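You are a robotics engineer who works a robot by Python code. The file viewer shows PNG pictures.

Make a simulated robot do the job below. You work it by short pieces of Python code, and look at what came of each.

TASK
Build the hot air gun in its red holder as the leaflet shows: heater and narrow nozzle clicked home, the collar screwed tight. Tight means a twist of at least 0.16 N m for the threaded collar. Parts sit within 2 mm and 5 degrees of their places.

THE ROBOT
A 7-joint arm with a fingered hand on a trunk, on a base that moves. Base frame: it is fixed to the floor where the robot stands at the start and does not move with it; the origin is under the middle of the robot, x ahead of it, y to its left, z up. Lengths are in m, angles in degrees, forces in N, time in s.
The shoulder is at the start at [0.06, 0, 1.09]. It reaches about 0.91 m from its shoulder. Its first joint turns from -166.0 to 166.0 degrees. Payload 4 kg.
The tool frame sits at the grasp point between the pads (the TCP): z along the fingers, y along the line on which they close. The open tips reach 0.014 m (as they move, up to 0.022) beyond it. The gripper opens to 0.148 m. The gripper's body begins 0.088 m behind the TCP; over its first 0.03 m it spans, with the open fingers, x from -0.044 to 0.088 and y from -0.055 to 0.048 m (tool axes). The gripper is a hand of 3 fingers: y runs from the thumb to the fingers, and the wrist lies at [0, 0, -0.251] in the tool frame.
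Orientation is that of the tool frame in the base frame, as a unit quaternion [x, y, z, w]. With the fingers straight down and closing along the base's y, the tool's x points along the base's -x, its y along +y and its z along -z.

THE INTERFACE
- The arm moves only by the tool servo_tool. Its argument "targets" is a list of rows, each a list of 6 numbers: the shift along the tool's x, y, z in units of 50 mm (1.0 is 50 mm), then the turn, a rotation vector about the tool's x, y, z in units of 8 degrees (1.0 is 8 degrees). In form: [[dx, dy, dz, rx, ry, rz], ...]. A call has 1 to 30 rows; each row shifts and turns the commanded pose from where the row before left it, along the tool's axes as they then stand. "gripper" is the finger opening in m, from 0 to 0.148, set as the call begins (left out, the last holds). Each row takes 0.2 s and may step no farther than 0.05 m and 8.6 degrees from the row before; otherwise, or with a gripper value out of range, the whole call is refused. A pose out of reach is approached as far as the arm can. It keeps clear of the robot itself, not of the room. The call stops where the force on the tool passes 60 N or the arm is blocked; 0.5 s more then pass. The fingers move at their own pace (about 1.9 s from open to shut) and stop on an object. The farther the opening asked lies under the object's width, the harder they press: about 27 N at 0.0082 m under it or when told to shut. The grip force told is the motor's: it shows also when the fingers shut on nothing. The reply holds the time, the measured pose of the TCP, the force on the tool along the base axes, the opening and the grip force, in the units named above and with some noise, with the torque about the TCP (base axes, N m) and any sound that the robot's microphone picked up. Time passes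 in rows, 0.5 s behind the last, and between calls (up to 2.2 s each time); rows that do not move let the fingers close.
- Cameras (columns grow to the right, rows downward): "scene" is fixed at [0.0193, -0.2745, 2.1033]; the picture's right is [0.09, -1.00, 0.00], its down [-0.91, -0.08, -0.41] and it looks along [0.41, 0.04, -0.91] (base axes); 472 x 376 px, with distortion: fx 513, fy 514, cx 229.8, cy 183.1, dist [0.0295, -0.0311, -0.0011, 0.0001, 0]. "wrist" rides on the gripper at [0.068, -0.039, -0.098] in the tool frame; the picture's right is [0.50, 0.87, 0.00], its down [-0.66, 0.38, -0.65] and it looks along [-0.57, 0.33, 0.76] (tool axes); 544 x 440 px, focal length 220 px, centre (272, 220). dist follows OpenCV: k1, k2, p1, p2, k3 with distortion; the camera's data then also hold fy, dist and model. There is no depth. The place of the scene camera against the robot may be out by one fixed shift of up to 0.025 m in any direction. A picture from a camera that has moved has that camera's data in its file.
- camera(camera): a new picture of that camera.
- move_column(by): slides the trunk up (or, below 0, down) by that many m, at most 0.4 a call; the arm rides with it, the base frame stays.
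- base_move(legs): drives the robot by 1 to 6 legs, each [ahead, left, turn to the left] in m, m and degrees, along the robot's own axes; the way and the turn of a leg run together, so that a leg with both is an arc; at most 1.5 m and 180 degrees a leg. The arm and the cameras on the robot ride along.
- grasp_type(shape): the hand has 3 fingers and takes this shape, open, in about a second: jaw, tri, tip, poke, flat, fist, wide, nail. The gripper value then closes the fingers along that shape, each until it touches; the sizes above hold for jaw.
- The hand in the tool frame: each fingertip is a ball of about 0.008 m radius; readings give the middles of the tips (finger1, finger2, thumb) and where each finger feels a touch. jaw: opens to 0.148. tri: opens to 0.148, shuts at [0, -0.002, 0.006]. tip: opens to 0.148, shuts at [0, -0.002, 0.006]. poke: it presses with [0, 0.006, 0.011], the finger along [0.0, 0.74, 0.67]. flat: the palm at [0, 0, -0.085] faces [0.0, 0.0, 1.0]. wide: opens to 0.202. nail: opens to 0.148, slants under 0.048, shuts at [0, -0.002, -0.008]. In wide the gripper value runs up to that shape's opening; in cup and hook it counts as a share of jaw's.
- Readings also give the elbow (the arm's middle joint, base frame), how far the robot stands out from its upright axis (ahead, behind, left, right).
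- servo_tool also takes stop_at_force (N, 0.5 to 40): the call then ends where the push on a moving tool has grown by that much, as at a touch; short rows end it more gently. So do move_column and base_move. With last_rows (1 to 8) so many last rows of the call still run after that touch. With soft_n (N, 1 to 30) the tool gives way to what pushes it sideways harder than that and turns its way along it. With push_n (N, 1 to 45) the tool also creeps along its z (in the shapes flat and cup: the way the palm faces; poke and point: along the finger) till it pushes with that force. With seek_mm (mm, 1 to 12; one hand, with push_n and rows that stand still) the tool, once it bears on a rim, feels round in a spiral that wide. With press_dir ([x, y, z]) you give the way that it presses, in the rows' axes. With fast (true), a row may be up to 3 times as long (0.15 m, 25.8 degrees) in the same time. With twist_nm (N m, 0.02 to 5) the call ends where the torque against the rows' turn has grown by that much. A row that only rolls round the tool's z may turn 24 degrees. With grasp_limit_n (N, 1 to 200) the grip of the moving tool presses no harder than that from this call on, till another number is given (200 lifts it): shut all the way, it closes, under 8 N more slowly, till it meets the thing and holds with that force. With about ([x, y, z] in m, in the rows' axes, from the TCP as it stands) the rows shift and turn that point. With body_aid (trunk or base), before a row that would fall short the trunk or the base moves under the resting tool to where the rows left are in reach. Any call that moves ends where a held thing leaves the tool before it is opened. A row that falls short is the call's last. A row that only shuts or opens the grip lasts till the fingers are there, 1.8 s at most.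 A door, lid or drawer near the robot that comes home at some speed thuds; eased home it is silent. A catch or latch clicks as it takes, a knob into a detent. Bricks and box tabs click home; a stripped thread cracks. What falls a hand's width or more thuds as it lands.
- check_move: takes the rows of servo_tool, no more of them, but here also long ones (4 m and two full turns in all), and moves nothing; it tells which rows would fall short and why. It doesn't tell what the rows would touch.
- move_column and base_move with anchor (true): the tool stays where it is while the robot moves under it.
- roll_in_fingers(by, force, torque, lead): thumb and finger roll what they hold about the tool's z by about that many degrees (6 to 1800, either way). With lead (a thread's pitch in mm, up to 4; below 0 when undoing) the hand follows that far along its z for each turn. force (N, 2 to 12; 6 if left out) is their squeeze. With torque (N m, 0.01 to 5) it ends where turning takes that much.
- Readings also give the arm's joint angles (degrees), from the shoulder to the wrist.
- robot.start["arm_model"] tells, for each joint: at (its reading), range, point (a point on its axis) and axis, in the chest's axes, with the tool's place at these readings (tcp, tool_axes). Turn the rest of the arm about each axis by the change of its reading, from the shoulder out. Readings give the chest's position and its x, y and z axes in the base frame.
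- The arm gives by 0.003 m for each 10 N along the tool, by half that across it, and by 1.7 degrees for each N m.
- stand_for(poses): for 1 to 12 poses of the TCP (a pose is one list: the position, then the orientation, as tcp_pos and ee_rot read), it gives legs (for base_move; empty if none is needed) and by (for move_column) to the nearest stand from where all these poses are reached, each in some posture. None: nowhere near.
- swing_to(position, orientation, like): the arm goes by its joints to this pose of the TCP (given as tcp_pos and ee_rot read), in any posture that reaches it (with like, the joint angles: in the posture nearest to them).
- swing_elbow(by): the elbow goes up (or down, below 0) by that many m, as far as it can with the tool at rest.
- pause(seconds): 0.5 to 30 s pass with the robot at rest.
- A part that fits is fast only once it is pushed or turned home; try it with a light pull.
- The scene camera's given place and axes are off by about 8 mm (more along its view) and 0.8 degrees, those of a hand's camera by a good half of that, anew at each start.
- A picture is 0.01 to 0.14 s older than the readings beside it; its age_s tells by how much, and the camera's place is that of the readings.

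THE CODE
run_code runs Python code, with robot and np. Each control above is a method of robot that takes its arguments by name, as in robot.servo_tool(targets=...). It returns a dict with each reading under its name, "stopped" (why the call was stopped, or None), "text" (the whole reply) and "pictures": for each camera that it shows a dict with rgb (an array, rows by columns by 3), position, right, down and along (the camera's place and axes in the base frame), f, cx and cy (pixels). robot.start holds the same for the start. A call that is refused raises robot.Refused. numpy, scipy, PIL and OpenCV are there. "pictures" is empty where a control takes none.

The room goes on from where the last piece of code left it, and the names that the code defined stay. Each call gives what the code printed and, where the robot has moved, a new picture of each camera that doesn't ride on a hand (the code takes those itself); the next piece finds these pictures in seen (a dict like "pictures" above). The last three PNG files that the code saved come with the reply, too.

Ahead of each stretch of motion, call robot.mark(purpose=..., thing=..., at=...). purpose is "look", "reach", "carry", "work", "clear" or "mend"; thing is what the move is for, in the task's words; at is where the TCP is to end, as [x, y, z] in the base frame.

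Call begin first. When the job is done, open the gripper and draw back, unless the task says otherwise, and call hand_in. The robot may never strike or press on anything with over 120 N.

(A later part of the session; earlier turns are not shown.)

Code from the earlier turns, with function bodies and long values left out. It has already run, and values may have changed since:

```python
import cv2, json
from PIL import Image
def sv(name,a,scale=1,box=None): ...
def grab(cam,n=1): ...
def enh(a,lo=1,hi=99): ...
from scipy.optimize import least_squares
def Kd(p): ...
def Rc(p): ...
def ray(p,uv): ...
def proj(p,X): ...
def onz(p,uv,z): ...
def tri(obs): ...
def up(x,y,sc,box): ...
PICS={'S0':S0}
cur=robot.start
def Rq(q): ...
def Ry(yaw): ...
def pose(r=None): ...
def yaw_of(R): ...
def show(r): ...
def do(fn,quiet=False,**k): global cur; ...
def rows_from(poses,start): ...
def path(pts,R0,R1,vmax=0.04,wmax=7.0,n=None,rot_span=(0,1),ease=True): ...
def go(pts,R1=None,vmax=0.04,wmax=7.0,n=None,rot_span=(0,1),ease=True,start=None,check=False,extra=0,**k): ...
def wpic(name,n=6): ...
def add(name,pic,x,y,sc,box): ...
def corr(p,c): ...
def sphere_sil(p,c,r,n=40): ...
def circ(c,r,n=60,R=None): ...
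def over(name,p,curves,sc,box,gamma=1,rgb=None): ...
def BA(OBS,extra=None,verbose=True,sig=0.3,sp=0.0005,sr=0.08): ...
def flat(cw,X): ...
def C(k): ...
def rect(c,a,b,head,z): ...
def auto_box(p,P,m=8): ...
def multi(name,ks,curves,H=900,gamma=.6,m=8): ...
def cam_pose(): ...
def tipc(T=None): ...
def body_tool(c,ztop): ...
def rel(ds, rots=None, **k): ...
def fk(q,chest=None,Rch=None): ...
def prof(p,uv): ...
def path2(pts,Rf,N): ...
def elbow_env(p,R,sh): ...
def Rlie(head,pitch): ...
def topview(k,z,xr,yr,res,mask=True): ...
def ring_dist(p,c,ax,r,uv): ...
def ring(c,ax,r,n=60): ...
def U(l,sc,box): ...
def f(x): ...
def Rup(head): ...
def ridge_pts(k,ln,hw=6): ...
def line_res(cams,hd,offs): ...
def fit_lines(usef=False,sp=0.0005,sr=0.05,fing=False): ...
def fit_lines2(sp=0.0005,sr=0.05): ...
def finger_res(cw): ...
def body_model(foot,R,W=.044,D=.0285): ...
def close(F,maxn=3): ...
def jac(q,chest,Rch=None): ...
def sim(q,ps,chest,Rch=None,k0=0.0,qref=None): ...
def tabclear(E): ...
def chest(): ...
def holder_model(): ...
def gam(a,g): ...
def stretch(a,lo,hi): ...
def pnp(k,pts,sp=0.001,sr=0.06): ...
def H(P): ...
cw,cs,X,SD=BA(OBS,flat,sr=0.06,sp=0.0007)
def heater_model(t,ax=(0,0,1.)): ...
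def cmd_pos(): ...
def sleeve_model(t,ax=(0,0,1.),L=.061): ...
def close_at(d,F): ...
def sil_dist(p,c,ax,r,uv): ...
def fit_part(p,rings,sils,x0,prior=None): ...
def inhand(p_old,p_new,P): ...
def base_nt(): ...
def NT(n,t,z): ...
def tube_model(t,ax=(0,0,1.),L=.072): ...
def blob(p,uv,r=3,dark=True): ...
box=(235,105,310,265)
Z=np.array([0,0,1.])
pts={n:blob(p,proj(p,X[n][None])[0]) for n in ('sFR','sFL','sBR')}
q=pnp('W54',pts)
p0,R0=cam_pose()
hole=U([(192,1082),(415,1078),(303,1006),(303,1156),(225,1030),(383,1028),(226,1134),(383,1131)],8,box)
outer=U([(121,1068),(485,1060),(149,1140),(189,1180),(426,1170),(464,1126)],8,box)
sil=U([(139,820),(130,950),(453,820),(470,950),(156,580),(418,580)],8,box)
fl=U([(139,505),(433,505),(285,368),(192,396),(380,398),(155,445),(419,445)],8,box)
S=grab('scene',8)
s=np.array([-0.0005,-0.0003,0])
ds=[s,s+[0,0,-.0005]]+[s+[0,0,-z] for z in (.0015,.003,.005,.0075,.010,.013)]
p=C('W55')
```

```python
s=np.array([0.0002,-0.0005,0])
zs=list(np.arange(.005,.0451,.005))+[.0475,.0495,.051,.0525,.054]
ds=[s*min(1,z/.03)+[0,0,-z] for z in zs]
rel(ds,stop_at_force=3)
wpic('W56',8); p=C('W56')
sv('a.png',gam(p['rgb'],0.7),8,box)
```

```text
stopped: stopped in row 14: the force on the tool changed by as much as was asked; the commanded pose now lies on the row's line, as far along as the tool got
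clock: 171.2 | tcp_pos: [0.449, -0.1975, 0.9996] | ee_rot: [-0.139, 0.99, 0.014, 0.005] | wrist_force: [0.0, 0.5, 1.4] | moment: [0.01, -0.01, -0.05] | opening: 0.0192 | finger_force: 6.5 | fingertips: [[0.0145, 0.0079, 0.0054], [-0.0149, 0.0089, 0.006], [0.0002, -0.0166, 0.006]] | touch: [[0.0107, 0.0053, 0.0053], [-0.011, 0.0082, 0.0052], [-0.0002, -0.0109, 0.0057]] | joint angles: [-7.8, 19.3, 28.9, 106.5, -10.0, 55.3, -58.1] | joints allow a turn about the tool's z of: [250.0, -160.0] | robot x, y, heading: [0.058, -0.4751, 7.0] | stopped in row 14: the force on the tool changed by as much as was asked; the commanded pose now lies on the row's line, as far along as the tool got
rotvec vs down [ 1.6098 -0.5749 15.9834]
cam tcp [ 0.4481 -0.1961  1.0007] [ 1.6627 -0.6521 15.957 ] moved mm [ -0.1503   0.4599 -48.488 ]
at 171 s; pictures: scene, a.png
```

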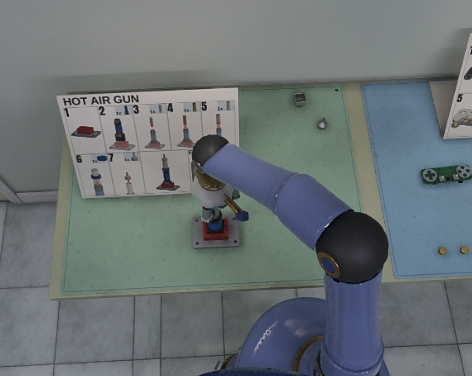

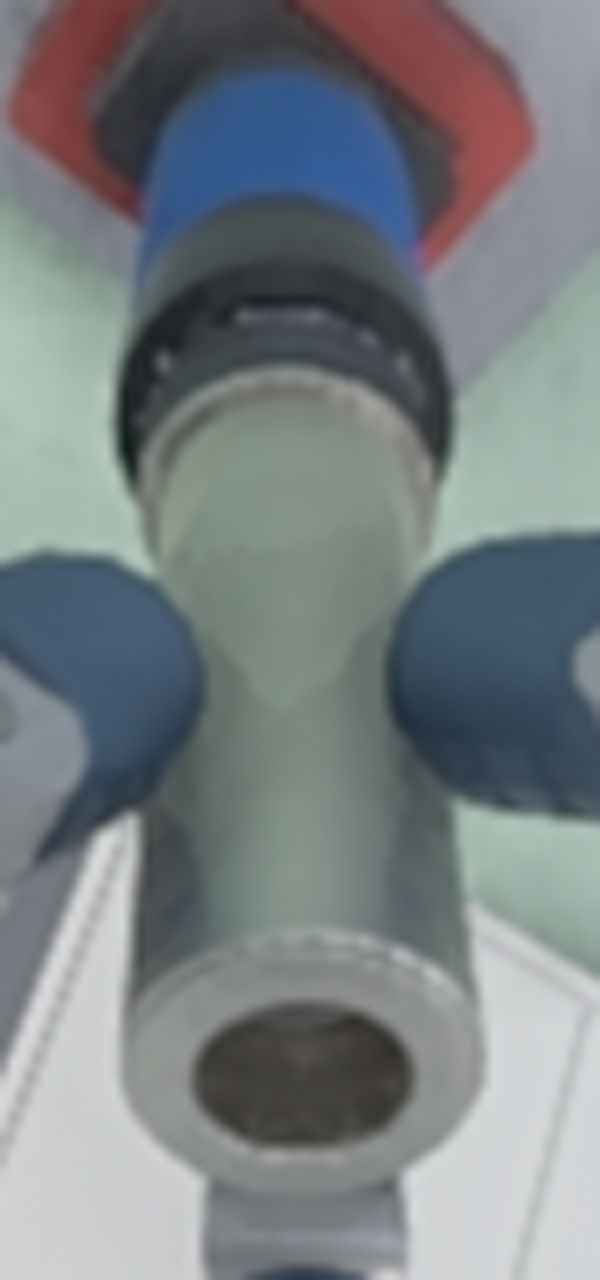

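```python
Cc=np.array([0.464,-0.510,0.812])
out=[]
for k in PICS:
    try:
        p=C(k)
    except Exception as e: continue
    d=(Cc-p['position'])@np.array(p['along'])
    if d<=0: continue
    uv=proj(p,Cc[None])[0]; H,W=p['rgb'].shape[:2]
    if 10<uv[0]<W-10 and 10<uv[1]<H-10:
        out.append((k,uv,np.linalg.norm(Cc-p['position']))); 
tiles=[]
for k,uv,d in out:
    p=C(k); h=int(np.clip(0.045*p['f']/d*(1.0 if k[0]=='S' else 1.5),14,50)); a=cv2.getRectSubPix(p['rgb'],(2*h,2*h),(float(uv[0]),float(uv[1])))
    a=cv2.resize(gam(a,.75),(200,200),interpolation=cv2.INTER_CUBIC); a=np.ascontiguousarray(a); cv2.putText(a,k,(2,14),0,.5,(255,0,0),1); tiles.append(a)
print([(k,np.round(uv),round(d,2)) for k,uv,d in out])
while len(tiles)%7: tiles.append(np.zeros((200,200,3),np.uint8))
Image.fromarray(np.vstack([np.hstack(tiles[i:i+7]) for i in range(0,len(tiles),7)])).save('a.png')
```

```text
[('S0', array([338., 234.]), np.float64(1.35)), ('W0', array([103., 180.]), np.float64(0.58)), ('W8', array([ 71., 347.]), np.float64(0.41)), ('W45', array([101., 246.]), np.float64(0.85)), ('W46', array([ 27., 203.]), np.float64(0.84)), ('W50', array([ 26., 197.]), np.float64(0.84)), ('S_t', array([338., 234.]), np.float64(1.35))]
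at 171 s; pictures: a.png
```

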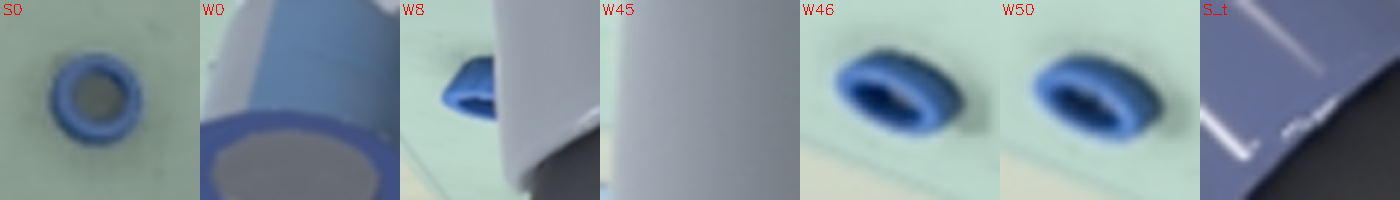

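```python
A=[]
bx={'S0':(324,220,352,248),'W46':(7,183,47,223),'W50':(6,177,46,217)}
for k,b in bx.items():
    p=C(k); a=p['rgb'][b[1]:b[3],b[0]:b[2]]; A.append(cv2.resize(gam(a,.75),(560,560),interpolation=cv2.INTER_CUBIC))
Image.fromarray(np.hstack(A)).save('a.png')
# leaflet step 6 in the wrist pictures
Lc=NT(0.58,0.03,0.89)
res=[]
for k in PICS:
    if k[0]!='W': continue
    p=C(k); d=(Lc-p['position'])@np.array(p['along'])
    if d<=0: continue
    uv=proj(p,Lc[None])[0]
    if 10<uv[0]<534 and 10<uv[1]<430: res.append((k,np.round(uv),round(float(np.linalg.norm(Lc-p['position'])),2)))
print(res)
sv('b.png',gam(PICS['S0']['rgb'],.8),7,(55,85,245,200))
```

```text
[('W0', array([314., 310.]), 0.72), ('W1', array([308., 294.]), 0.54), ('W2', array([261., 305.]), 0.42), ('W3', array([258., 365.]), 0.39), ('W4', array([258., 365.]), 0.39), ('W5', array([506., 281.]), 0.39), ('W6', array([508., 293.]), 0.4), ('W7', array([508., 293.]), 0.4), ('W22', array([363., 327.]), 0.42), ('W23', array([343., 339.]), 0.43), ('W24', array([350., 360.]), 0.42), ('W25', array([351., 361.]), 0.42), ('W26', array([351., 310.]), 0.46), ('W27', array([237., 372.]), 0.55), ('W28', array([232., 420.]), 0.54), ('W29', array([231., 419.]), 0.54), ('W30', array([187., 287.]), 0.46), ('W31', array([185., 294.]), 0.45), ('W32', array([183., 298.]), 0.45), ('W33', array([182., 301.]), 0.44), ('W34', array([182., 300.]), 0.44), ('W35', array([182., 303.]), 0.44), ('W36', array([366., 357.]), 0.62), ('W37', array([383., 417.]), 0.6), ('W38', array([385., 418.]), 0.6), ('W39', array([279., 276.]), 0.49), ('W40', array([280., 279.]), 0.49), ('W41', array([279., 282.]), 0.49), ('W42', array([282., 316.]), 0.45), ('W43', array([282., 316.]), 0.45), ('W44', array([323., 240.]), 0.56), ('W45', array([278.,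 149.]), 0.42), ('W46', array([199.,  28.]), 0.39), ('W50', array([197.,  19.]), 0.4), ('W51', array([320., 235.]), 0.56), ('W52', array([327., 270.]), 0.49), ('W53', array([328., 267.]), 0.49), ('W54', array([328., 268.]), 0.49), ('W55', array([329., 273.]), 0.48), ('W56', array([334., 295.]), 0.45)]
at 171 s; pictures: a.png, b.png
```

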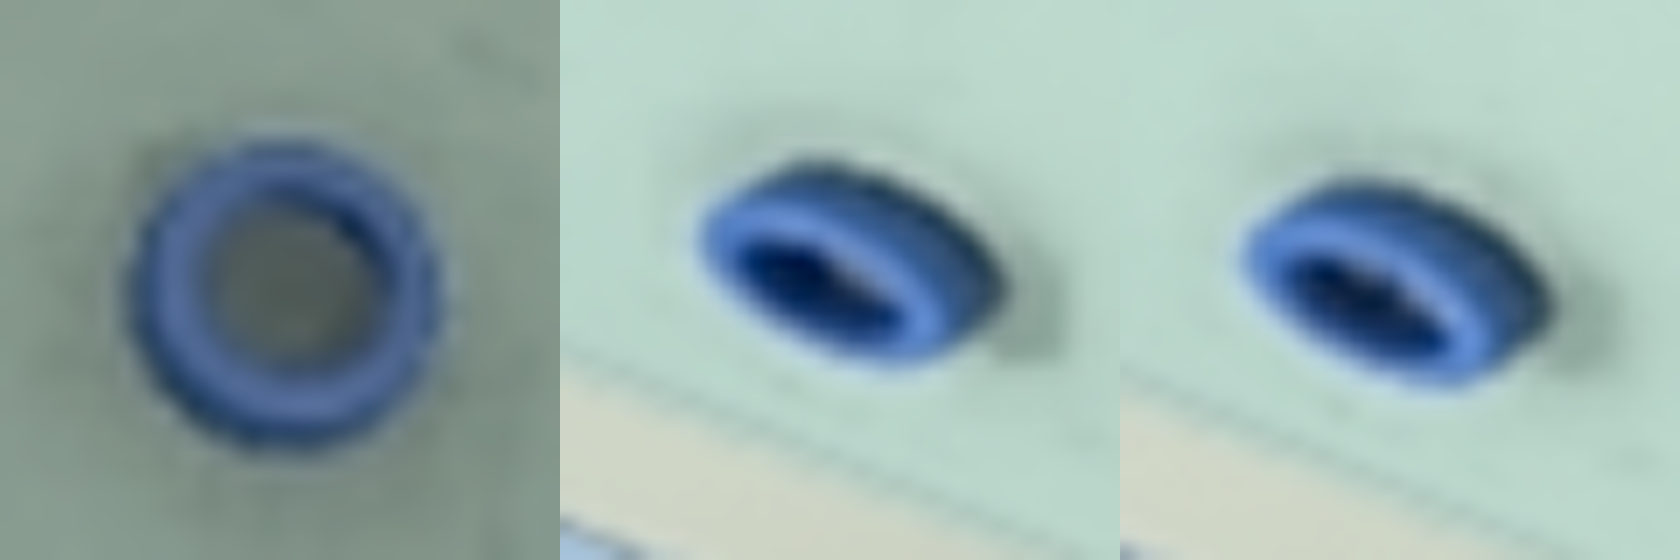

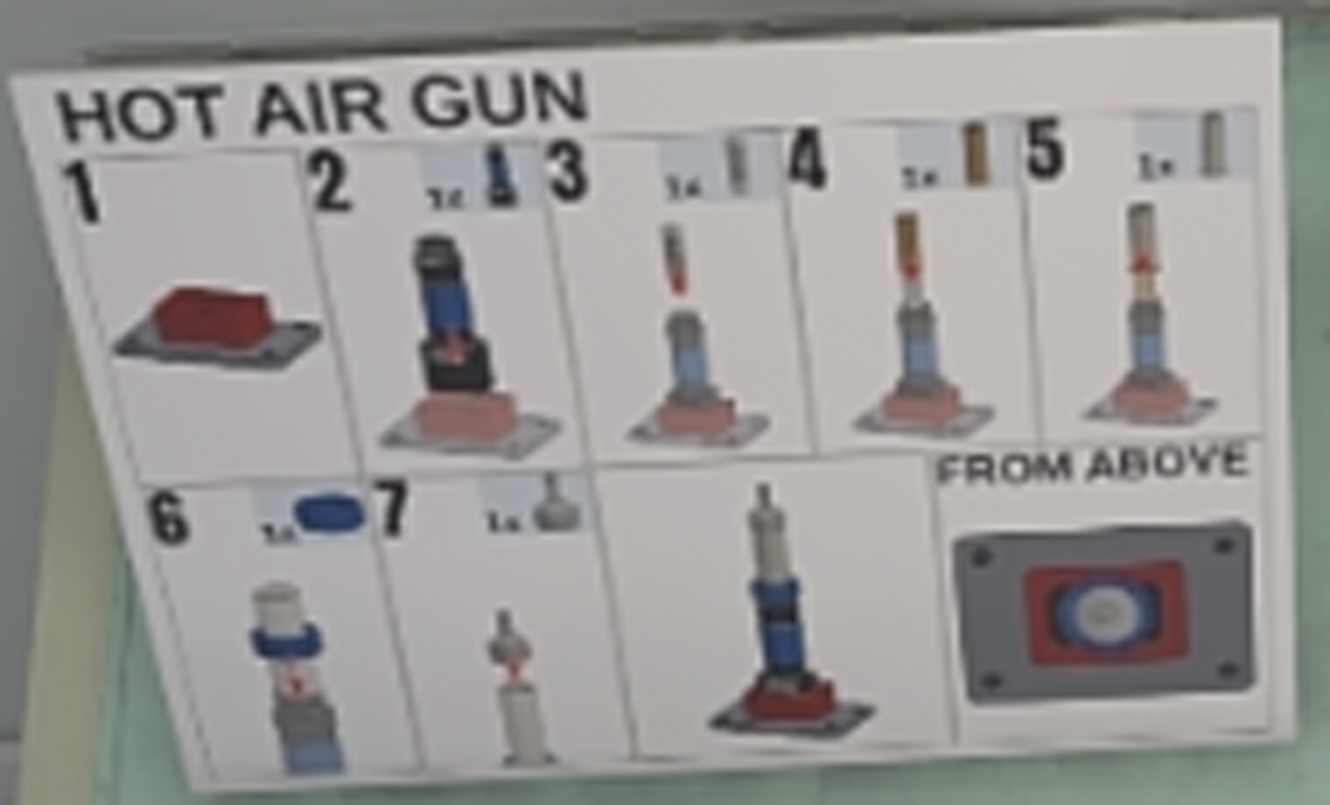

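```python
obs=[(C('S0'),up(297,280,20,(324,220))),(C('W46'),up(262,283,14,(7,183))),(C('W50'),up(250,300,14,(6,177)))]
s=least_squares(lambda x:np.concatenate([proj(p,x[None])[0]-np.array(uv) for p,uv in obs]),Cc); print(s.x,s.fun)
for z in (.815,.818,.821): print(z,onz(*obs[0],z),onz(*obs[1],z))
p=C('W56'); p0,R0=cam_pose()
pts={n:blob(p,proj(p,X[n][None])[0],r=4) for n in ('sFR','sFL','sBR')}
q=pnp('W56',pts)
hole=U([(193,1076),(415,1073),(304,1000),(304,1150),(226,1024),(384,1023),(227,1129),(384,1126)],8,box)
outer=U([(121,1062),(485,1055),(149,1135),(189,1175),(427,1165),(465,1121)],8,box)
sil=U([(139,820),(130,950),(453,820),(470,950),(156,580),(417,580)],8,box)
fl=U([(138,503),(434,500),(286,365),(192,393),(380,394),(154,442),(420,441)],8,box)
t,ax=fit_part(q,[(hole,.00725,0),(outer,.01225,.0008),(fl,.0146,.0755)],[(sil,.01225,.03)],np.r_[p0+[0,0,.022],0,0],(1.0228,.0005))
print(t,np.degrees(ax[:2]),t-ax*.0755)
TT=t.copy()
over('a.png',q,tube_model(t,ax,.0775)+[ring(np.array([.4491,-.1962,.9335]),Z,.0175)],8,box,.7);
```

```text
[ 0.4631 -0.5084  0.8176] [-0.2415  0.399   0.0131  0.6155  0.0878 -0.1863]
0.815 [ 0.4651 -0.5095  0.815 ] [ 0.4616 -0.51    0.815 ]
0.818 [ 0.4641 -0.509   0.818 ] [ 0.4628 -0.5055  0.818 ]
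0.821 [ 0.463  -0.5084  0.821 ] [ 0.4639 -0.5011  0.821 ]
pnp shift mm [ 0.0315 -0.5555 -0.4919] res [-0.06  0.2   0.06 -0.07 -0.02 -0.2 ]
res [ 0.1  0.2  0.4 -0.3  0.2  0.2 -0.4 -0.2 -0.4 -0.4 -0.1  1.1  1.  -0.1 -0.3 -0.1  0.2  0.4  0.2 -0.3  0.  -0.4 -0.4 -0.4 -0.4 -0.3 -0.8 -0.1] sd [0.2036 0.2178 0.2541] [0.145  0.1514]
[ 0.4497 -0.1951  1.0226] [0.2207 0.4523] [ 0.4494 -0.1956  0.9471]
at 171 s; pictures: a.png
```

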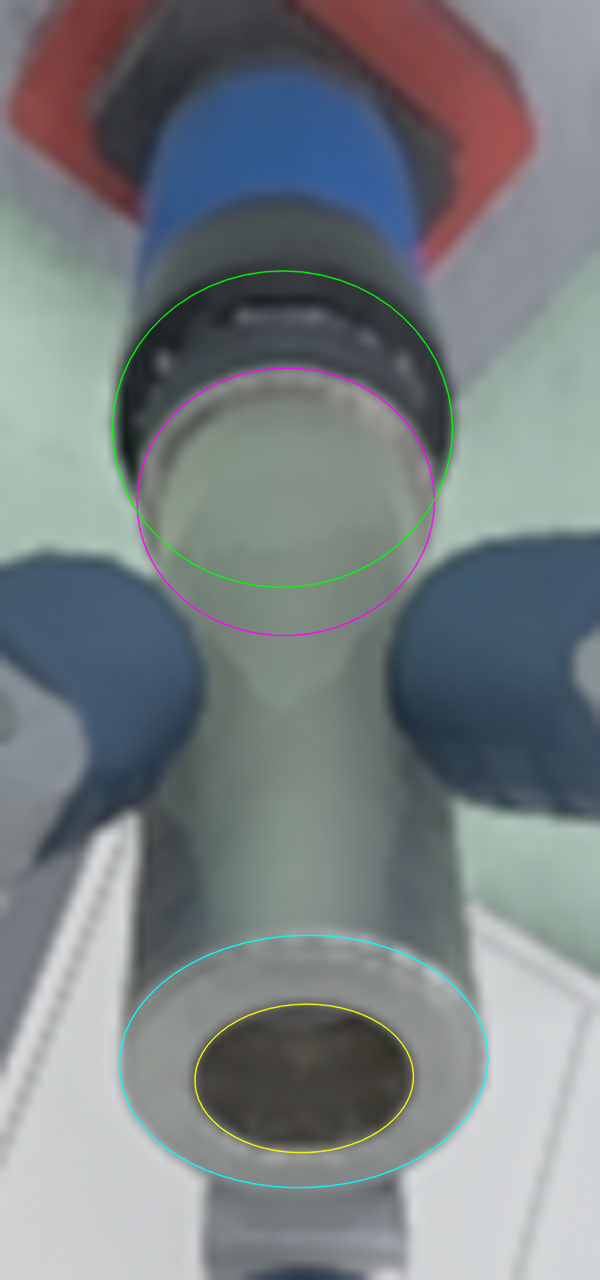

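```python
p0,R0=cam_pose()
CO=np.array([0.4635,-0.5085,0.818])
pts=[p0+[0,0,.035],[p0[0]+.001,p0[1]-.012,1.068],[0.452,-0.27,1.075],[0.46,-0.43,0.99],[CO[0],CO[1]+.006,0.905],[CO[0],CO[1],0.862]]
ps=path(np.vstack([p0,pts]),R0,Ry(72),0.04,7.0,None,(0.15,0.95))
rows=rows_from(ps,(p0,R0)); print(len(rows)); print(robot.check_move(targets=rows)['text'])
for a,b in ps: print(np.round(a,3),np.round(yaw_of(b),1))
print(sim(cur['joint_angles'] if 'joint_angles' in cur else [ -7.8, 19.3, 28.9, 106.5, -10.0, 55.3, -58.1],ps,*chest()))
```

```text
17
every row is in reach
fingertips at the last pose, as now bent (base frame): [[0.452, -0.521, 0.855], [0.461, -0.493, 0.855], [0.481, -0.515, 0.855]]
[ 0.448 -0.196  1.014] [ 1.7 -0.7 16. ]
[ 0.448 -0.196  1.032] [ 1.7 -0.7 16. ]
[ 0.449 -0.201  1.057] [ 1.7 -0.7 16. ]
[ 0.45  -0.216  1.07 ] [ 1.6 -0.6 17.6]
[ 0.451 -0.248  1.074] [ 1.5 -0.6 22.2]
[ 0.453 -0.282  1.074] [ 1.4 -0.5 27.1]
[ 0.454 -0.315  1.066] [ 1.2 -0.5 32.3]
[ 0.456 -0.349  1.049] [ 1.1 -0.4 37.7]
[ 0.458 -0.381  1.028] [ 0.9 -0.4 43.2]
[ 0.459 -0.411  1.005] [ 0.7 -0.3 48.6]
[ 0.46  -0.438  0.984] [ 0.6 -0.2 53.8]
[ 0.462 -0.464  0.961] [ 0.4 -0.2 58.8]
[ 0.463 -0.486  0.937] [ 0.3 -0.1 63.4]
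[ 0.463 -0.5    0.914] [ 0.1 -0.1 67.4]
[ 0.464 -0.505  0.894] [ 0.  -0.  70.9]
[ 0.464 -0.508  0.875] [-0.  0. 72.]
[ 0.464 -0.508  0.862] [-0.  0. 72.]
[(array([ -7.5574,  18.188 ,  29.2788, 105.1856,  -9.2185,  57.6694, -58.6423]), array([[ 0.1161, -0.4702,  0.927 ],
       [ 0.1161, -0.4702,  1.0889],
       [ 0.1466, -0.4623,  1.1849],
       [ 0.2427, -0.419 ,  1.3988],
       [ 0.3195, -0.3438,  1.3767],
       [ 0.4463, -0.2037,  1.2641],
       [ 0.4468, -0.2016,  1.1941]])), (array([ -7.1841,  16.8753,  29.6172, 103.4498,  -8.3341,  60.5459, -59.3395]), array([[ 0.1161, -0.4702,  0.927 ],
       [ 0.1161, -0.4702,  1.0889],
       [ 0.1445, -0.463 ,  1.1855],
       [ 0.2359, -0.4214,  1.4018],
       [ 0.314 , -0.3461,  1.3852],
       [ 0.4463, -0.2037,  1.2822],
       [ 0.4468, -0.2016,  1.2122]])), (array([ -6.1915,  14.829 ,  29.881 , 101.3044,  -7.0031,  64.4539, -60.8907]), array([[ 0.1161, -0.4702,  0.927 ],
       [ 0.1161, -0.4702,  1.0889],
       [ 0.1413, -0.4643,  1.1865],
       [ 0.2257, -0.4259,  1.4062],
       [ 0.3059, -0.3516,  1.3971],
       [ 0.4467, -0.2083,  1.3075],
       [ 0.4472, -0.2062,  1.2375]])), (array([ -3.967 ,  12.6145,  29.8289, 101.5284,  -5.6666,  66.2017, -65.2758]), array([[ 0.1161, -0.4702,  0.927 ],
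       [ 0.1161, -0.4702,  1.0889],
       [ 0.1377, -0.466 ,  1.1875],
       [ 0.2152, -0.4326,  1.4105],
       [ 0.2985, -0.3614,  1.4046],
       [ 0.4479, -0.2234,  1.3208],
       [ 0.4484, -0.2213,  1.2508]])), (array([  0.335 ,   9.3616,  29.2068, 104.547 ,  -3.7564,  66.1607, -75.2067]), array([[ 0.1161, -0.4702,  0.927 ],
       [ 0.1161, -0.4702,  1.0889],
       [ 0.1324, -0.4683,  1.1886],
       [ 0.1997, -0.4425,  1.4159],
       [ 0.2886, -0.3785,  1.4096],
       [ 0.4498, -0.2552,  1.3247],
       [ 0.4501, -0.2533,  1.2548]])), (array([  4.4416,   6.5086,  27.9333, 107.6508,  -2.0861,  65.7119, -85.9894]), array([[ 0.1161, -0.4702,  0.927 ],
       [ 0.1161, -0.4702,  1.0889],
       [ 0.1275, -0.4697,  1.1893],
       [ 0.1855, -0.45  ,  1.4197],
       [ 0.2798, -0.3944,  1.4121],
       [ 0.4517, -0.2886,  1.3248],
       [ 0.452 , -0.2868,  1.2548]])), (array([  7.9848,   4.6872,  26.2292, 111.1249,  -1.063 ,  64.0215, -96.7643]), array([[ 0.1161, -0.4702,  0.927 ],
       [ 0.1161, -0.4702,  1.0889],
       [ 0.1243, -0.4703,  1.1896],
       [ 0.1765, -0.4551,  1.4217],
       [ 0.2752, -0.4084,  1.4105],
       [ 0.4537, -0.3209,  1.3163],
       [ 0.4538, -0.3193,  1.2464]])), (array([  11.2442,    3.919 ,   24.2284,  114.9603,   -0.6517,   61.0399, -107.5397]), array([[ 0.1161, -0.4702,  0.927 ],
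       [ 0.1161, -0.4702,  1.0889],
       [ 0.123 , -0.4707,  1.1897],
       [ 0.1733, -0.4594,  1.4225],
       [ 0.275 , -0.4221,  1.4051],
       [ 0.4557, -0.3536,  1.3   ],
       [ 0.4557, -0.3522,  1.23  ]])), (array([  14.2644,    4.2727,   22.203 ,  118.6226,   -0.8279,   57.1844, -117.9099]), array([[ 0.1161, -0.4702,  0.927 ],
       [ 0.1161, -0.4702,  1.0889],
       [ 0.1236, -0.4711,  1.1896],
       [ 0.1762, -0.464 ,  1.4221],
       [ 0.2793, -0.4359,  1.3972],
       [ 0.4575, -0.3852,  1.2787],
       [ 0.4575, -0.3841,  1.2087]])), (array([  17.0928,    5.5669,   20.3775,  121.6622,   -1.4612,   53.0291, -127.5637]), array([[ 0.1161, -0.4702,  0.927 ],
       [ 0.1161, -0.4702,  1.0889],
       [ 0.1257, -0.4719,  1.1894],
       [ 0.184 , -0.4694,  1.4206],
       [ 0.2868, -0.4499,  1.3878],
       [ 0.4592, -0.4144,  1.2557],
       [ 0.4592, -0.4135,  1.1858]])), (array([  19.7578,    7.4129,   18.8799,  123.8658,   -2.3647,   49.1362, -136.3462]), array([[ 0.1161, -0.4702,  0.927 ],
       [ 0.1161, -0.4702,  1.0889],
       [ 0.1288, -0.4731,  1.1891],
       [ 0.1945, -0.4759,  1.4183],
       [ 0.2959, -0.4637,  1.3782],
       [ 0.4606, -0.4405,  1.2343],
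       [ 0.4606, -0.4397,  1.1643]])), (array([  22.5072,    9.9628,   17.5313,  125.5526,   -3.6009,   45.0439, -144.4998]), array([[ 0.1161, -0.4702,  0.927 ],
       [ 0.1161, -0.4702,  1.0889],
       [ 0.1329, -0.4749,  1.1884],
       [ 0.2082, -0.4844,  1.4144],
       [ 0.307 , -0.4789,  1.3671],
       [ 0.462 , -0.4661,  1.2115],
       [ 0.4619, -0.4656,  1.1415]])), (array([  24.87  ,   13.1035,   16.5517,  126.7577,   -5.2288,   40.8434, -151.1515]), array([[ 0.1161, -0.4702,  0.927 ],
       [ 0.1161, -0.4702,  1.0889],
       [ 0.1379, -0.4772,  1.1873],
       [ 0.2244, -0.4942,  1.4088],
       [ 0.3195, -0.4936,  1.3543],
       [ 0.4631, -0.4873,  1.1877],
       [ 0.463 , -0.4869,  1.1177]])), (array([  26.3029,   16.3618,   15.9972,  127.6291,   -7.1792,   36.8711, -155.6188]), array([[ 0.1161, -0.4702,  0.927 ],
       [ 0.1161, -0.4702,  1.0889],
       [ 0.1429, -0.4796,  1.1858],
       [ 0.2407, -0.5033,  1.402 ],
       [ 0.3318, -0.5048,  1.3409],
       [ 0.4636, -0.5002,  1.1648],
       [ 0.4635, -0.5   ,  1.0948]])), (array([  26.6697,   19.3993,   15.619 ,  128.3261,   -9.2969,   33.3009, -158.0126]), array([[ 0.1161, -0.4702,  0.927 ],
       [ 0.1161, -0.4702,  1.0889],
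       [ 0.1477, -0.4815,  1.1842],
       [ 0.2559, -0.5098,  1.3947],
       [ 0.343 , -0.5113,  1.328 ],
       [ 0.4635, -0.5052,  1.1441],
       [ 0.4635, -0.5052,  1.0741]])), (array([  26.2935,   22.1513,   14.788 ,  128.7651,  -11.0122,   30.2124, -158.0393]), array([[ 0.1161, -0.4702,  0.927 ],
       [ 0.1161, -0.4702,  1.0889],
       [ 0.152 , -0.4828,  1.1824],
       [ 0.2698, -0.5142,  1.3874],
       [ 0.3531, -0.5155,  1.316 ],
       [ 0.4635, -0.5078,  1.1259],
       [ 0.4635, -0.5078,  1.0559]])), (array([  25.599 ,   24.1834,   13.9105,  128.983 ,  -12.0962,   27.9965, -157.1834]), array([[ 0.1161, -0.4702,  0.927 ],
       [ 0.1161, -0.4702,  1.0889],
       [ 0.1553, -0.4834,  1.181 ],
       [ 0.2802, -0.5163,  1.3815],
       [ 0.3607, -0.5172,  1.3069],
       [ 0.4635, -0.5085,  1.1126],
       [ 0.4635, -0.5085,  1.0426]]))]
at 171 s; pictures: scene
```

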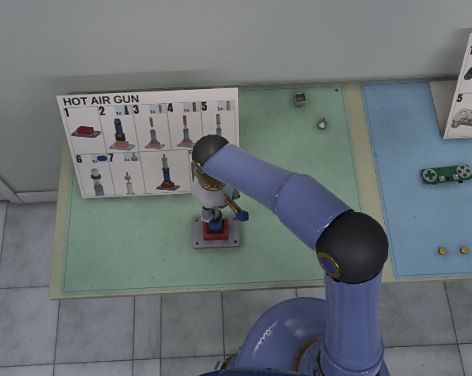

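```python
robot.mark(purpose='clear',thing='steel tube',at=[0.449,-0.201,1.057])
do('servo_tool',targets=[[0.]*6]*2+rows[:3],gripper=0.066,quiet=True)
robot.mark(purpose='reach',thing='collar',at=[0.4635,-0.5085,0.82])
do('servo_tool',targets=rows[3:]+[[0.]*6])
wpic('W57',8); p=C('W57'); print(cam_pose())
sv('a.png',p['rgb'],2)
box=(225,120,320,215)
sv('b.png',gam(p['rgb'],.75),10,box)
```

```text
stopped: None
clock: 177.2 | tcp_pos: [0.4639, -0.51, 0.8617] | ee_rot: [-0.587, 0.81, -0.003, 0.001] | wrist_force: [-0.8, 0.1, 0.6] | moment: [-0.03, -0.02, -0.01] | opening: 0.0644 | finger_force: 0.0 | fingertips: [[0.0352, 0.02, 0.006], [-0.0358, 0.021, 0.0059], [0.0004, -0.041, 0.0058]] | joint angles: [25.2, 24.2, 13.3, 129.3, -12.1, 27.3, -157.3] | joints allow a turn about the tool's z of: [360.0, -60.0] | robot x, y, heading: [0.0579, -0.4751, 7.0]
rotvec vs down [-0.3673 -0.1224 71.8608]
(array([ 0.4631, -0.5099,  0.8619]), Rotation.from_matrix(array([[-0.3108, -0.9505,  0.0054],
                            [-0.9505,  0.3107, -0.0055],
                            [ 0.0035, -0.0068, -1.    ]])))
at 177 s; pictures: scene, a.png, b.png
```

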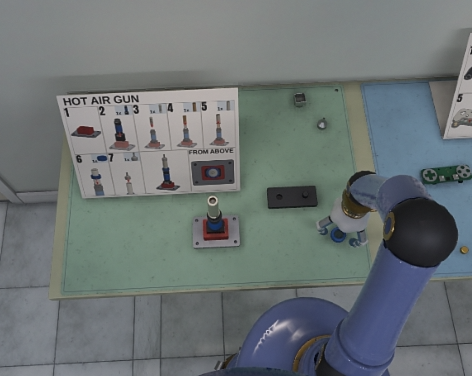

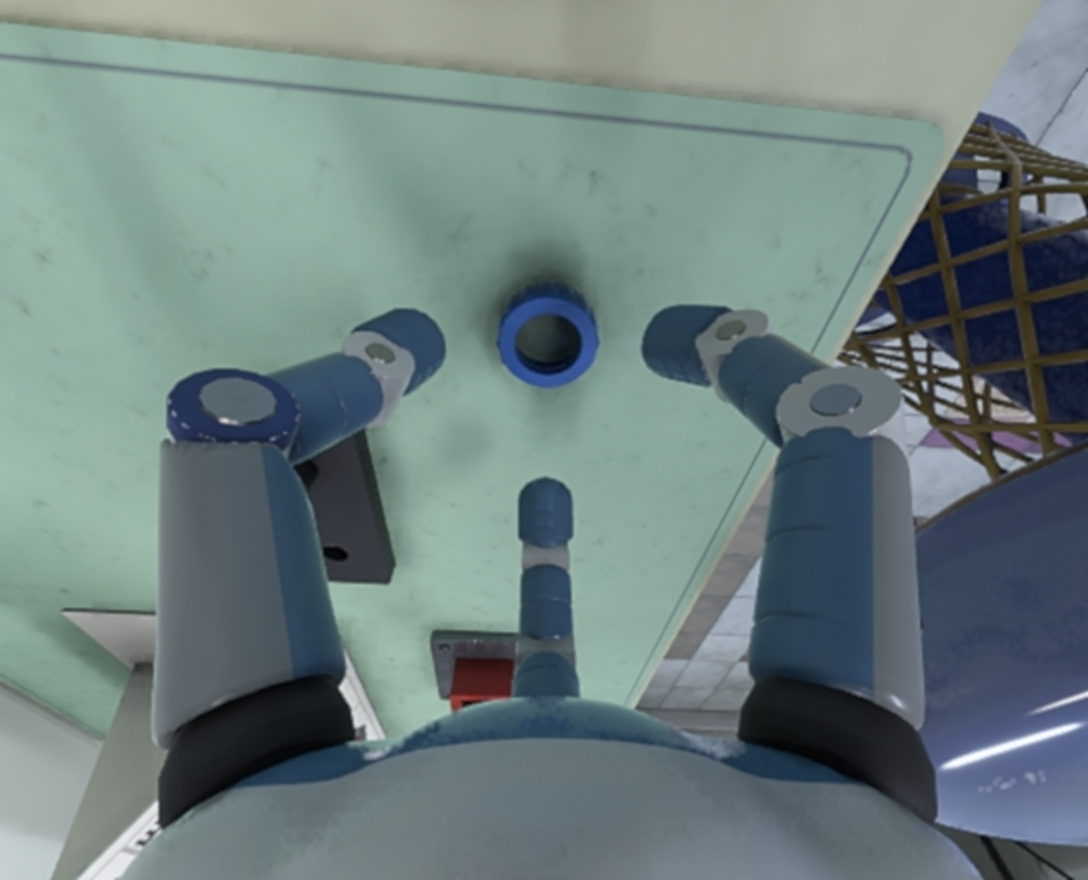

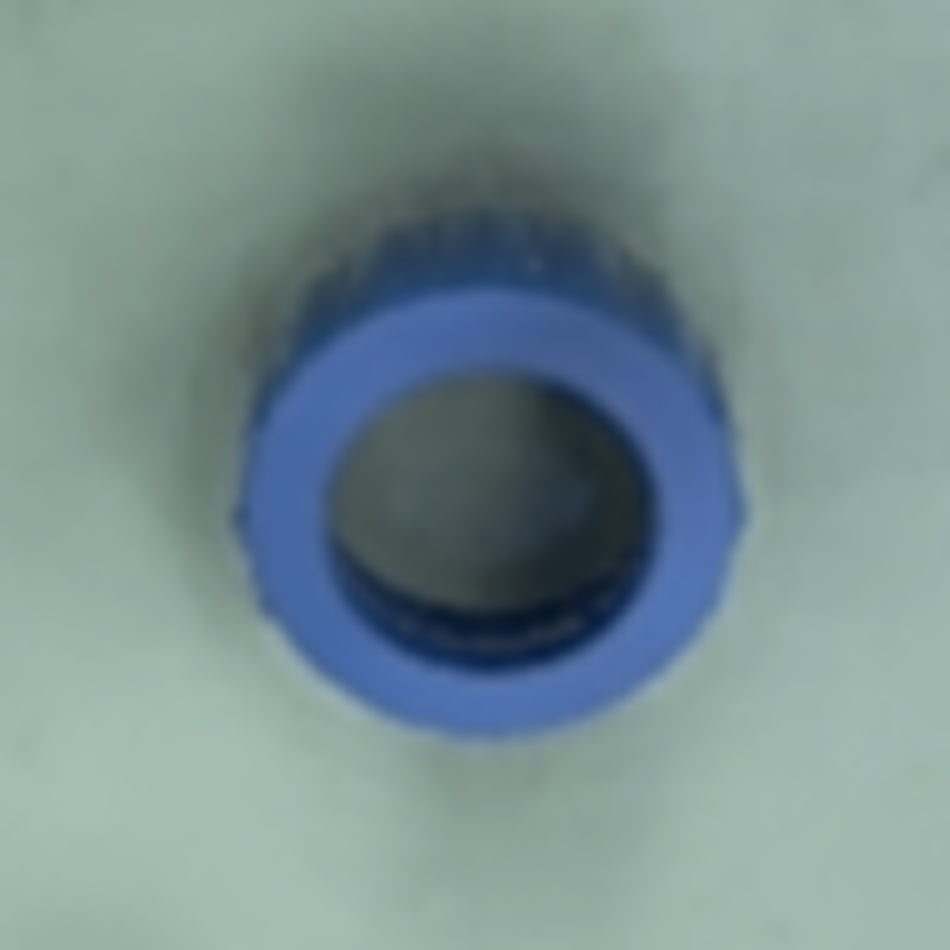

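```python
inner=U([(325,520),(660,520),(492,366),(492,674),(372,413),(612,412),(376,632),(610,632)],10,box)
outer=U([(243,520),(738,520),(490,285),(490,742),(315,355),(668,355),(320,680),(665,680)],10,box)
bot=U([(490,208),(385,235),(600,232),(320,283),(665,280)],10,box)
for zt in (.816,.818,.820):
    def f(x): 
        c=np.array([x[0],x[1],zt]); return np.r_[ring_dist(p,c,Z,x[2],inner),ring_dist(p,c,Z,x[3],outer),ring_dist(p,c-[0,0,x[4]],Z,x[3]+.0005,bot)]
    s=least_squares(f,[CO[0],CO[1],.013,.0195,.014],x_scale=1e-3); print(zt,s.x,np.round(s.fun,1))
o2=obs+[(p,up(492,524,10,box))]
s=least_squares(lambda x:np.concatenate([proj(p_,x[None])[0]-np.array(uv) for p_,uv in o2]),Cc); print(s.x,s.fun)
print(tipc(),cmd_pos())
```

```text
0.816 [ 0.4617 -0.5103  0.0128  0.0188  0.0132] [-0.2 -0.1  0.3 -0.1  0.1  0.1 -0.1  0.  -0.  -0.4  0.2  0.3 -0.  -0.2  0.2  0.3  0.2 -0.1  0.2 -0.4 -0.1]
0.818 [ 0.4619 -0.5113  0.0126  0.0186  0.0131] [-0.2 -0.1  0.3 -0.1  0.1  0.1 -0.1  0.  -0.  -0.4  0.2  0.3 -0.  -0.2  0.2  0.3  0.2 -0.1  0.2 -0.4 -0.1]
0.82 [ 0.4621 -0.5124  0.0124  0.0183  0.0129] [-0.2 -0.1  0.3 -0.1  0.1  0.1 -0.1  0.  -0.  -0.4  0.2  0.3 -0.  -0.2  0.2  0.3  0.3 -0.1  0.2 -0.4 -0.1]
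[ 0.462  -0.5105  0.8157] [ 0.4388  1.0833 -0.1008  0.3923 -0.02   -0.4002 -0.3813  0.0948]
(array([-0.0006, -0.    ]), np.float64(0.041002621846142256)) [ 0.4645 -0.5094  0.861 ]
at 177 s; pictures: scene
```

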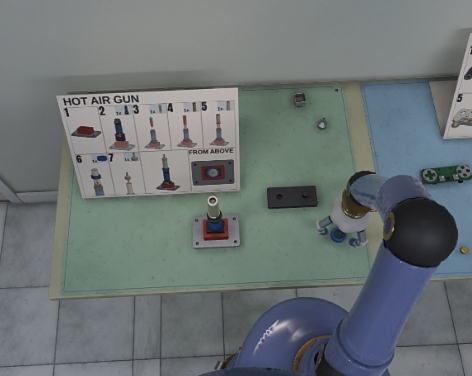

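```python
s=np.array([-0.0012,-0.0021,0])
zs=[.008,.018,.028,.035,.039,.0415,.0435,.045,.0465]
ds=[s*min(1,z/.028)+[0,0,-z] for z in zs]+[s+[0,0,-.0465+.001]]
rel(ds,stop_at_force=2.5,last_rows=1,gripper=0.052)
wpic('W58',6); p=C('W58'); print(tipc(),cmd_pos())
box=(205,150,340,270)
sv('b.png',gam(p['rgb'],.7),8,box)
```

```text
stopped: None
clock: 180.4 | tcp_pos: [0.4623, -0.5099, 0.8186] | ee_rot: [-0.587, 0.81, -0.004, 0.001] | wrist_force: [-0.4, -0.4, -0.8] | moment: [-0.02, 0.01, 0.0] | opening: 0.0527 | finger_force: 0.0 | fingertips: [[0.0289, 0.0177, 0.0059], [-0.0297, 0.0171, 0.0062], [0.0002, -0.0342, 0.0054]] | joint angles: [22.6, 31.1, 10.1, 129.4, -15.7, 20.2, -154.2] | joints allow a turn about the tool's z of: [360.0, -60.0] | a touch in row 9; it went on from row 10 | robot x, y, heading: [0.058, -0.4751, 7.0]
rotvec vs down [-0.4897 -0.1224 71.8606]
cam tcp [ 0.4615 -0.51    0.8189] [-0.4402 -0.1381 71.926 ] moved mm [ -1.5783  -0.1103 -43.0341]
(array([-0.0002, -0.0001]), np.float64(0.03412076402929765)) [ 0.4636 -0.5114  0.8185]
at 180 s; pictures: scene, b.png
```

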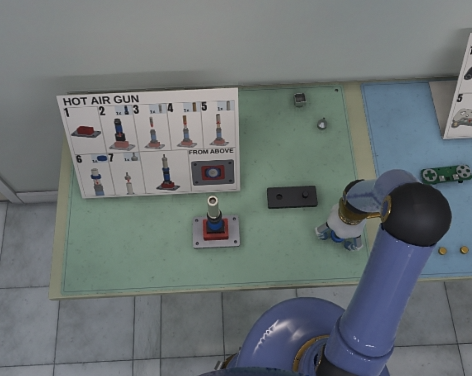

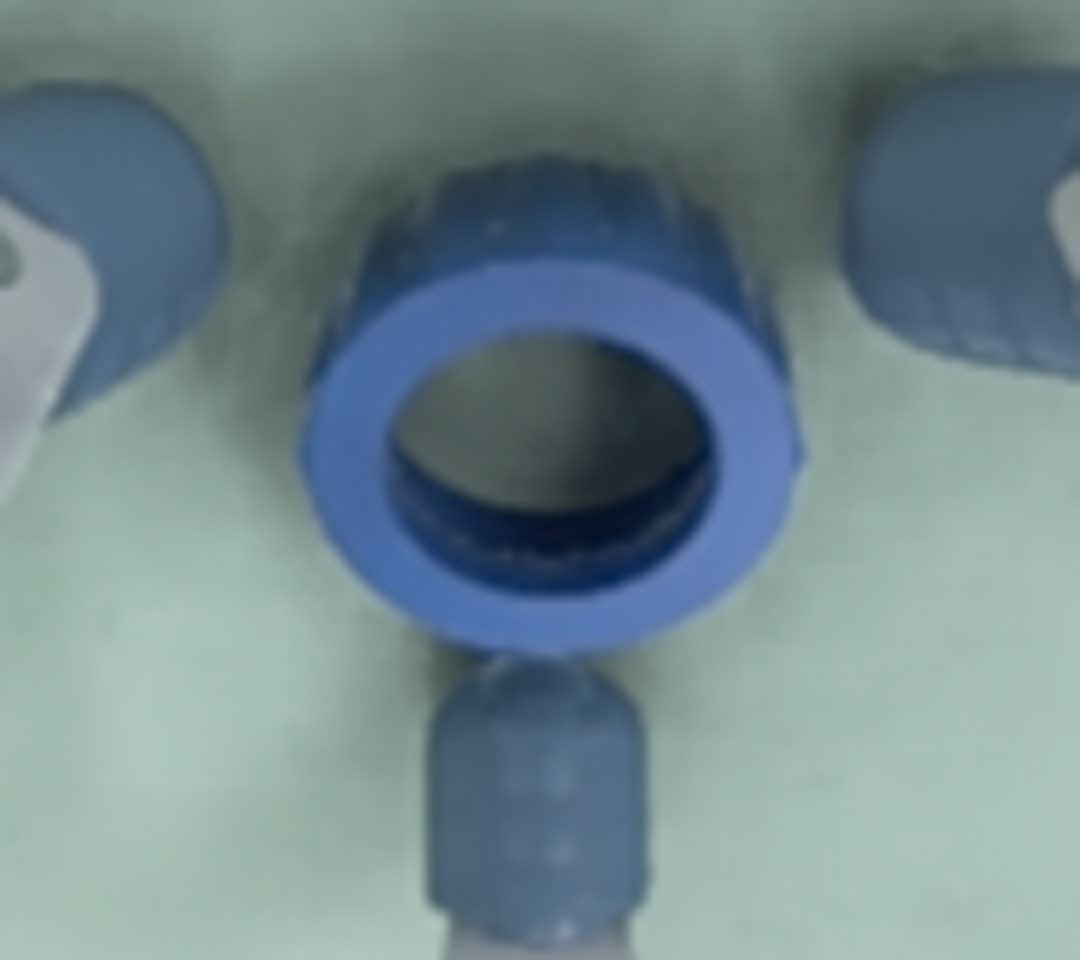

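```python
close(8)
wpic('W59',6); p=C('W59'); print(cam_pose()[0])
sv('b.png',gam(p['rgb'],.7),8,box)
```

```text
stopped: None
clock: 182.1 | tcp_pos: [0.464, -0.5108, 0.8195] | ee_rot: [-0.587, 0.81, -0.004, 0.001] | wrist_force: [-0.3, -0.7, 0.2] | mean force: [0.07, 0.33, 0.17] | moment: [-0.05, -0.01, 0.01] | opening: 0.0329 | finger_force: 8.6 | fingertips: [[0.0212, 0.0119, 0.0053], [-0.0195, 0.0113, 0.0046], [0.0003, -0.0245, 0.0051]] | touch: [[0.0153, 0.0094, 0.0049], [-0.0152, 0.0074, 0.0065], [-0.0005, -0.0181, 0.005]] | joint angles: [22.8, 31.1, 10.2, 129.3, -15.7, 20.3, -154.3] | joints allow a turn about the tool's z of: [360.0, -60.0] | robot x, y, heading: [0.058, -0.4751, 7.0]
rotvec vs down [-0.4897 -0.1224 71.8606]
(array([ 0.001 , -0.0007]), np.float64(0.02379131032320095))
[ 0.4623 -0.5121  0.8181]
at 182 s; pictures: scene, b.png
```

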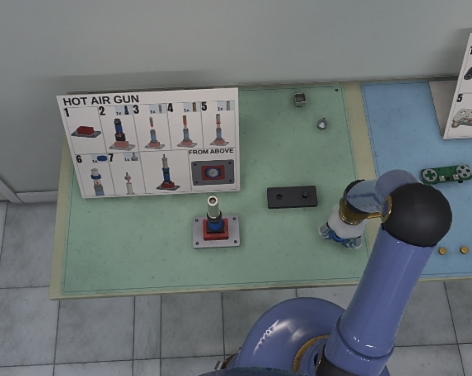

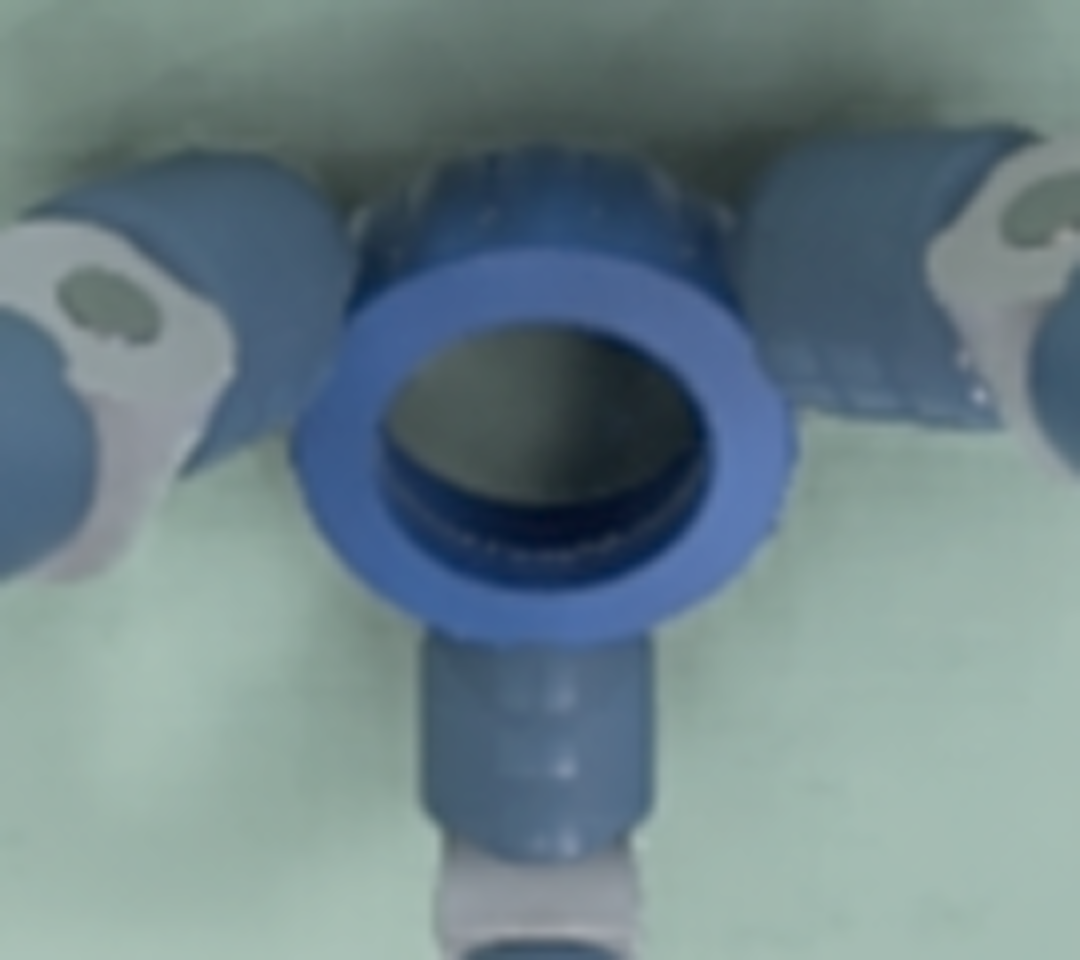

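```python
inner=U([(375,455),(716,455),(545,320),(545,592),(425,358),(667,357),(425,553),(667,552)],8,box)
outer=U([(297,450),(795,450),(545,247),(545,650),(400,286),(690,286),(360,577),(735,572)],8,box)
def f(x):
    c=np.array([x[0],x[1],.8165]); return np.r_[ring_dist(p,c,Z,x[2],inner),ring_dist(p,c,Z,x[3],outer)]
s=least_squares(f,[CO[0],CO[1],.013,.0195],x_scale=1e-3); print(s.x,np.round(s.fun,1))
COL59=np.r_[s.x[:2],.8165]; p0,R0=cam_pose(); off=R0.inv().apply(COL59-p0); print('in tool',off)
R1=Ry(114); tg=TT+[0,0,.013+.014]-R1.apply(off); print(tg)
pts=[p0+[0,0,.04],[0.461,-0.46,0.96],[0.455,-0.33,1.07],[tg[0]+.001,tg[1]-.035,1.083],[tg[0],tg[1]-.003,1.07],tg]
ps=path(np.vstack([p0,pts]),R0,R1,0.035,7.0,None,(0.1,0.92))
rows=rows_from(ps,(p0,R0)); print(len(rows)); print(robot.check_move(targets=rows)['text'])
Q=sim([22.8, 31.1, 10.2, 129.3, -15.7, 20.3, -154.3],ps,*chest())
for (a,b),(qq,_) in zip(ps,Q): print(np.round(a,3),np.round(yaw_of(b)[2],1),np.round(qq))
```

```text
[ 0.4618 -0.5123  0.0128  0.0186] [-0.  -0.1 -0.1 -0.1  0.1  0.2 -0.  -0.   0.1  0.2  0.   0.5 -0.1 -0.2 -0.2 -0.3]
in tool [0.0004 0.0005 0.0016]
[ 0.45   -0.1945  1.0512]
20
every row is in reach
fingertips at the last pose, as now bent (base frame): [[0.449, -0.219, 1.048], [0.434, -0.182, 1.047], [0.473, -0.185, 1.048]]
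[ 0.462 -0.512  0.829] 71.9 [  24.   29.   11.  130.  -15.   22. -155.]
[ 0.462 -0.512  0.844] 71.9 [  25.   27.   12.  130.  -14.   25. -156.]
[ 0.462 -0.512  0.862] 71.9 [  26.   24.   14.  129.  -13.   28. -157.]
[ 0.462 -0.508  0.883] 73.8 [  27.   21.   16.  129.  -11.   31. -160.]
[ 0.462 -0.497  0.906] 76.5 [  28.   17.   18.  129.  -10.   35. -162.]
[ 0.462 -0.482  0.93 ] 79.4 [  27.   14.   20.  128.   -8.   39. -164.]
[ 0.461 -0.464  0.954] 82.5 [  26.   11.   22.  126.   -6.   44. -166.]
[ 0.461 -0.447  0.978] 85.7 [  25.    8.   24.  125.   -5.   48. -167.]
[ 0.46  -0.425  1.003] 89.0 [  24.    6.   26.  122.   -3.   52. -168.]
[ 0.458 -0.401  1.027] 92.4 [  22.    4.   28.  119.   -2.   57. -169.]
[ 0.457 -0.376  1.048] 95.8 [  20.    3.   30.  116.   -2.   61. -168.]
[ 0.456 -0.349  1.063] 99.2 [  18.    3.   32.  113.   -2.   64. -167.]
[ 0.455 -0.323  1.072] 102.4 [  16.    5.   34.  110.   -3.   66. -166.]
[ 0.453 -0.295  1.077] 105.5 [  13.    7.   36.  108.   -4.   67. -164.]
[ 0.452 -0.267  1.081] 108.4 [  10.    9.   38.  105.   -6.   68. -162.]
[ 0.451 -0.242  1.083] 111.0 [   7.   12.   39.  102.   -8.   69. -160.]
[ 0.451 -0.219  1.082] 113.4 [   4.   14.   40.   99.  -10.   70. -158.]
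[ 0.45  -0.201  1.074] 114.0 [   1.   17.   41.   98.  -12.   70. -155.]
[ 0.45  -0.196  1.063] 114.0 [   0.   18.   40.   98.  -13.   68. -154.]
[ 0.45  -0.194  1.051] 114.0 [  -0.   19.   40.   99.  -13.   66. -153.]
at 182 s; pictures: scene
```

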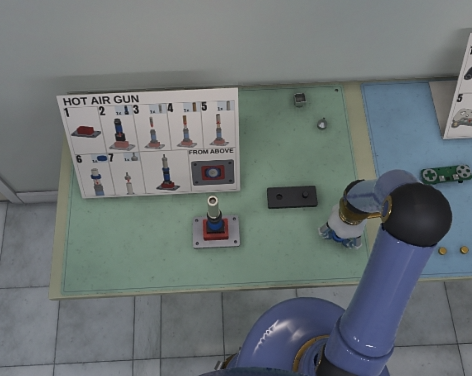

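```python
ps=path(np.vstack([p0,pts]),R0,R1,0.035,7.0,None,(0.3,0.95))
rows=rows_from(ps,(p0,R0))
robot.mark(purpose='carry',thing='collar over the tube',at=[0.4497,-0.195,0.96])
do('servo_tool',targets=rows+[[0.]*6])
wpic('W60',8); p=C('W60'); print(cam_pose()[0],cmd_pos())
sv('a.png',p['rgb'],2)
box=(215,130,330,250)
sv('b.png',gam(p['rgb'],.7),9,box)
```

```text
stopped: None
clock: 186.5 | tcp_pos: [0.451, -0.1933, 1.0534] | ee_rot: [0.838, -0.546, -0.002, -0.001] | wrist_force: [0.9, 0.2, 0.1] | moment: [-0.02, -0.03, -0.04] | opening: 0.0329 | finger_force: 7.7 | fingertips: [[0.0212, 0.0119, 0.0053], [-0.0195, 0.0113, 0.0046], [0.0003, -0.0245, 0.0051]] | touch: [[0.0168, 0.0097, 0.005], [-0.0148, 0.0078, 0.0062], [-0.0001, -0.0181, 0.0051]] | joint angles: [-0.7, 18.6, 39.0, 99.1, -12.3, 66.6, -153.7] | joints allow a turn about the tool's z of: [340.0, -20.0] | robot x, y, heading: [0.058, -0.4751, 7.0]
rotvec vs down [  0.2717  -0.1358 113.8272]
[ 0.4501 -0.1939  1.0544] [ 0.4512 -0.1948  1.0525]
at 187 s; pictures: scene, a.png, b.png
```

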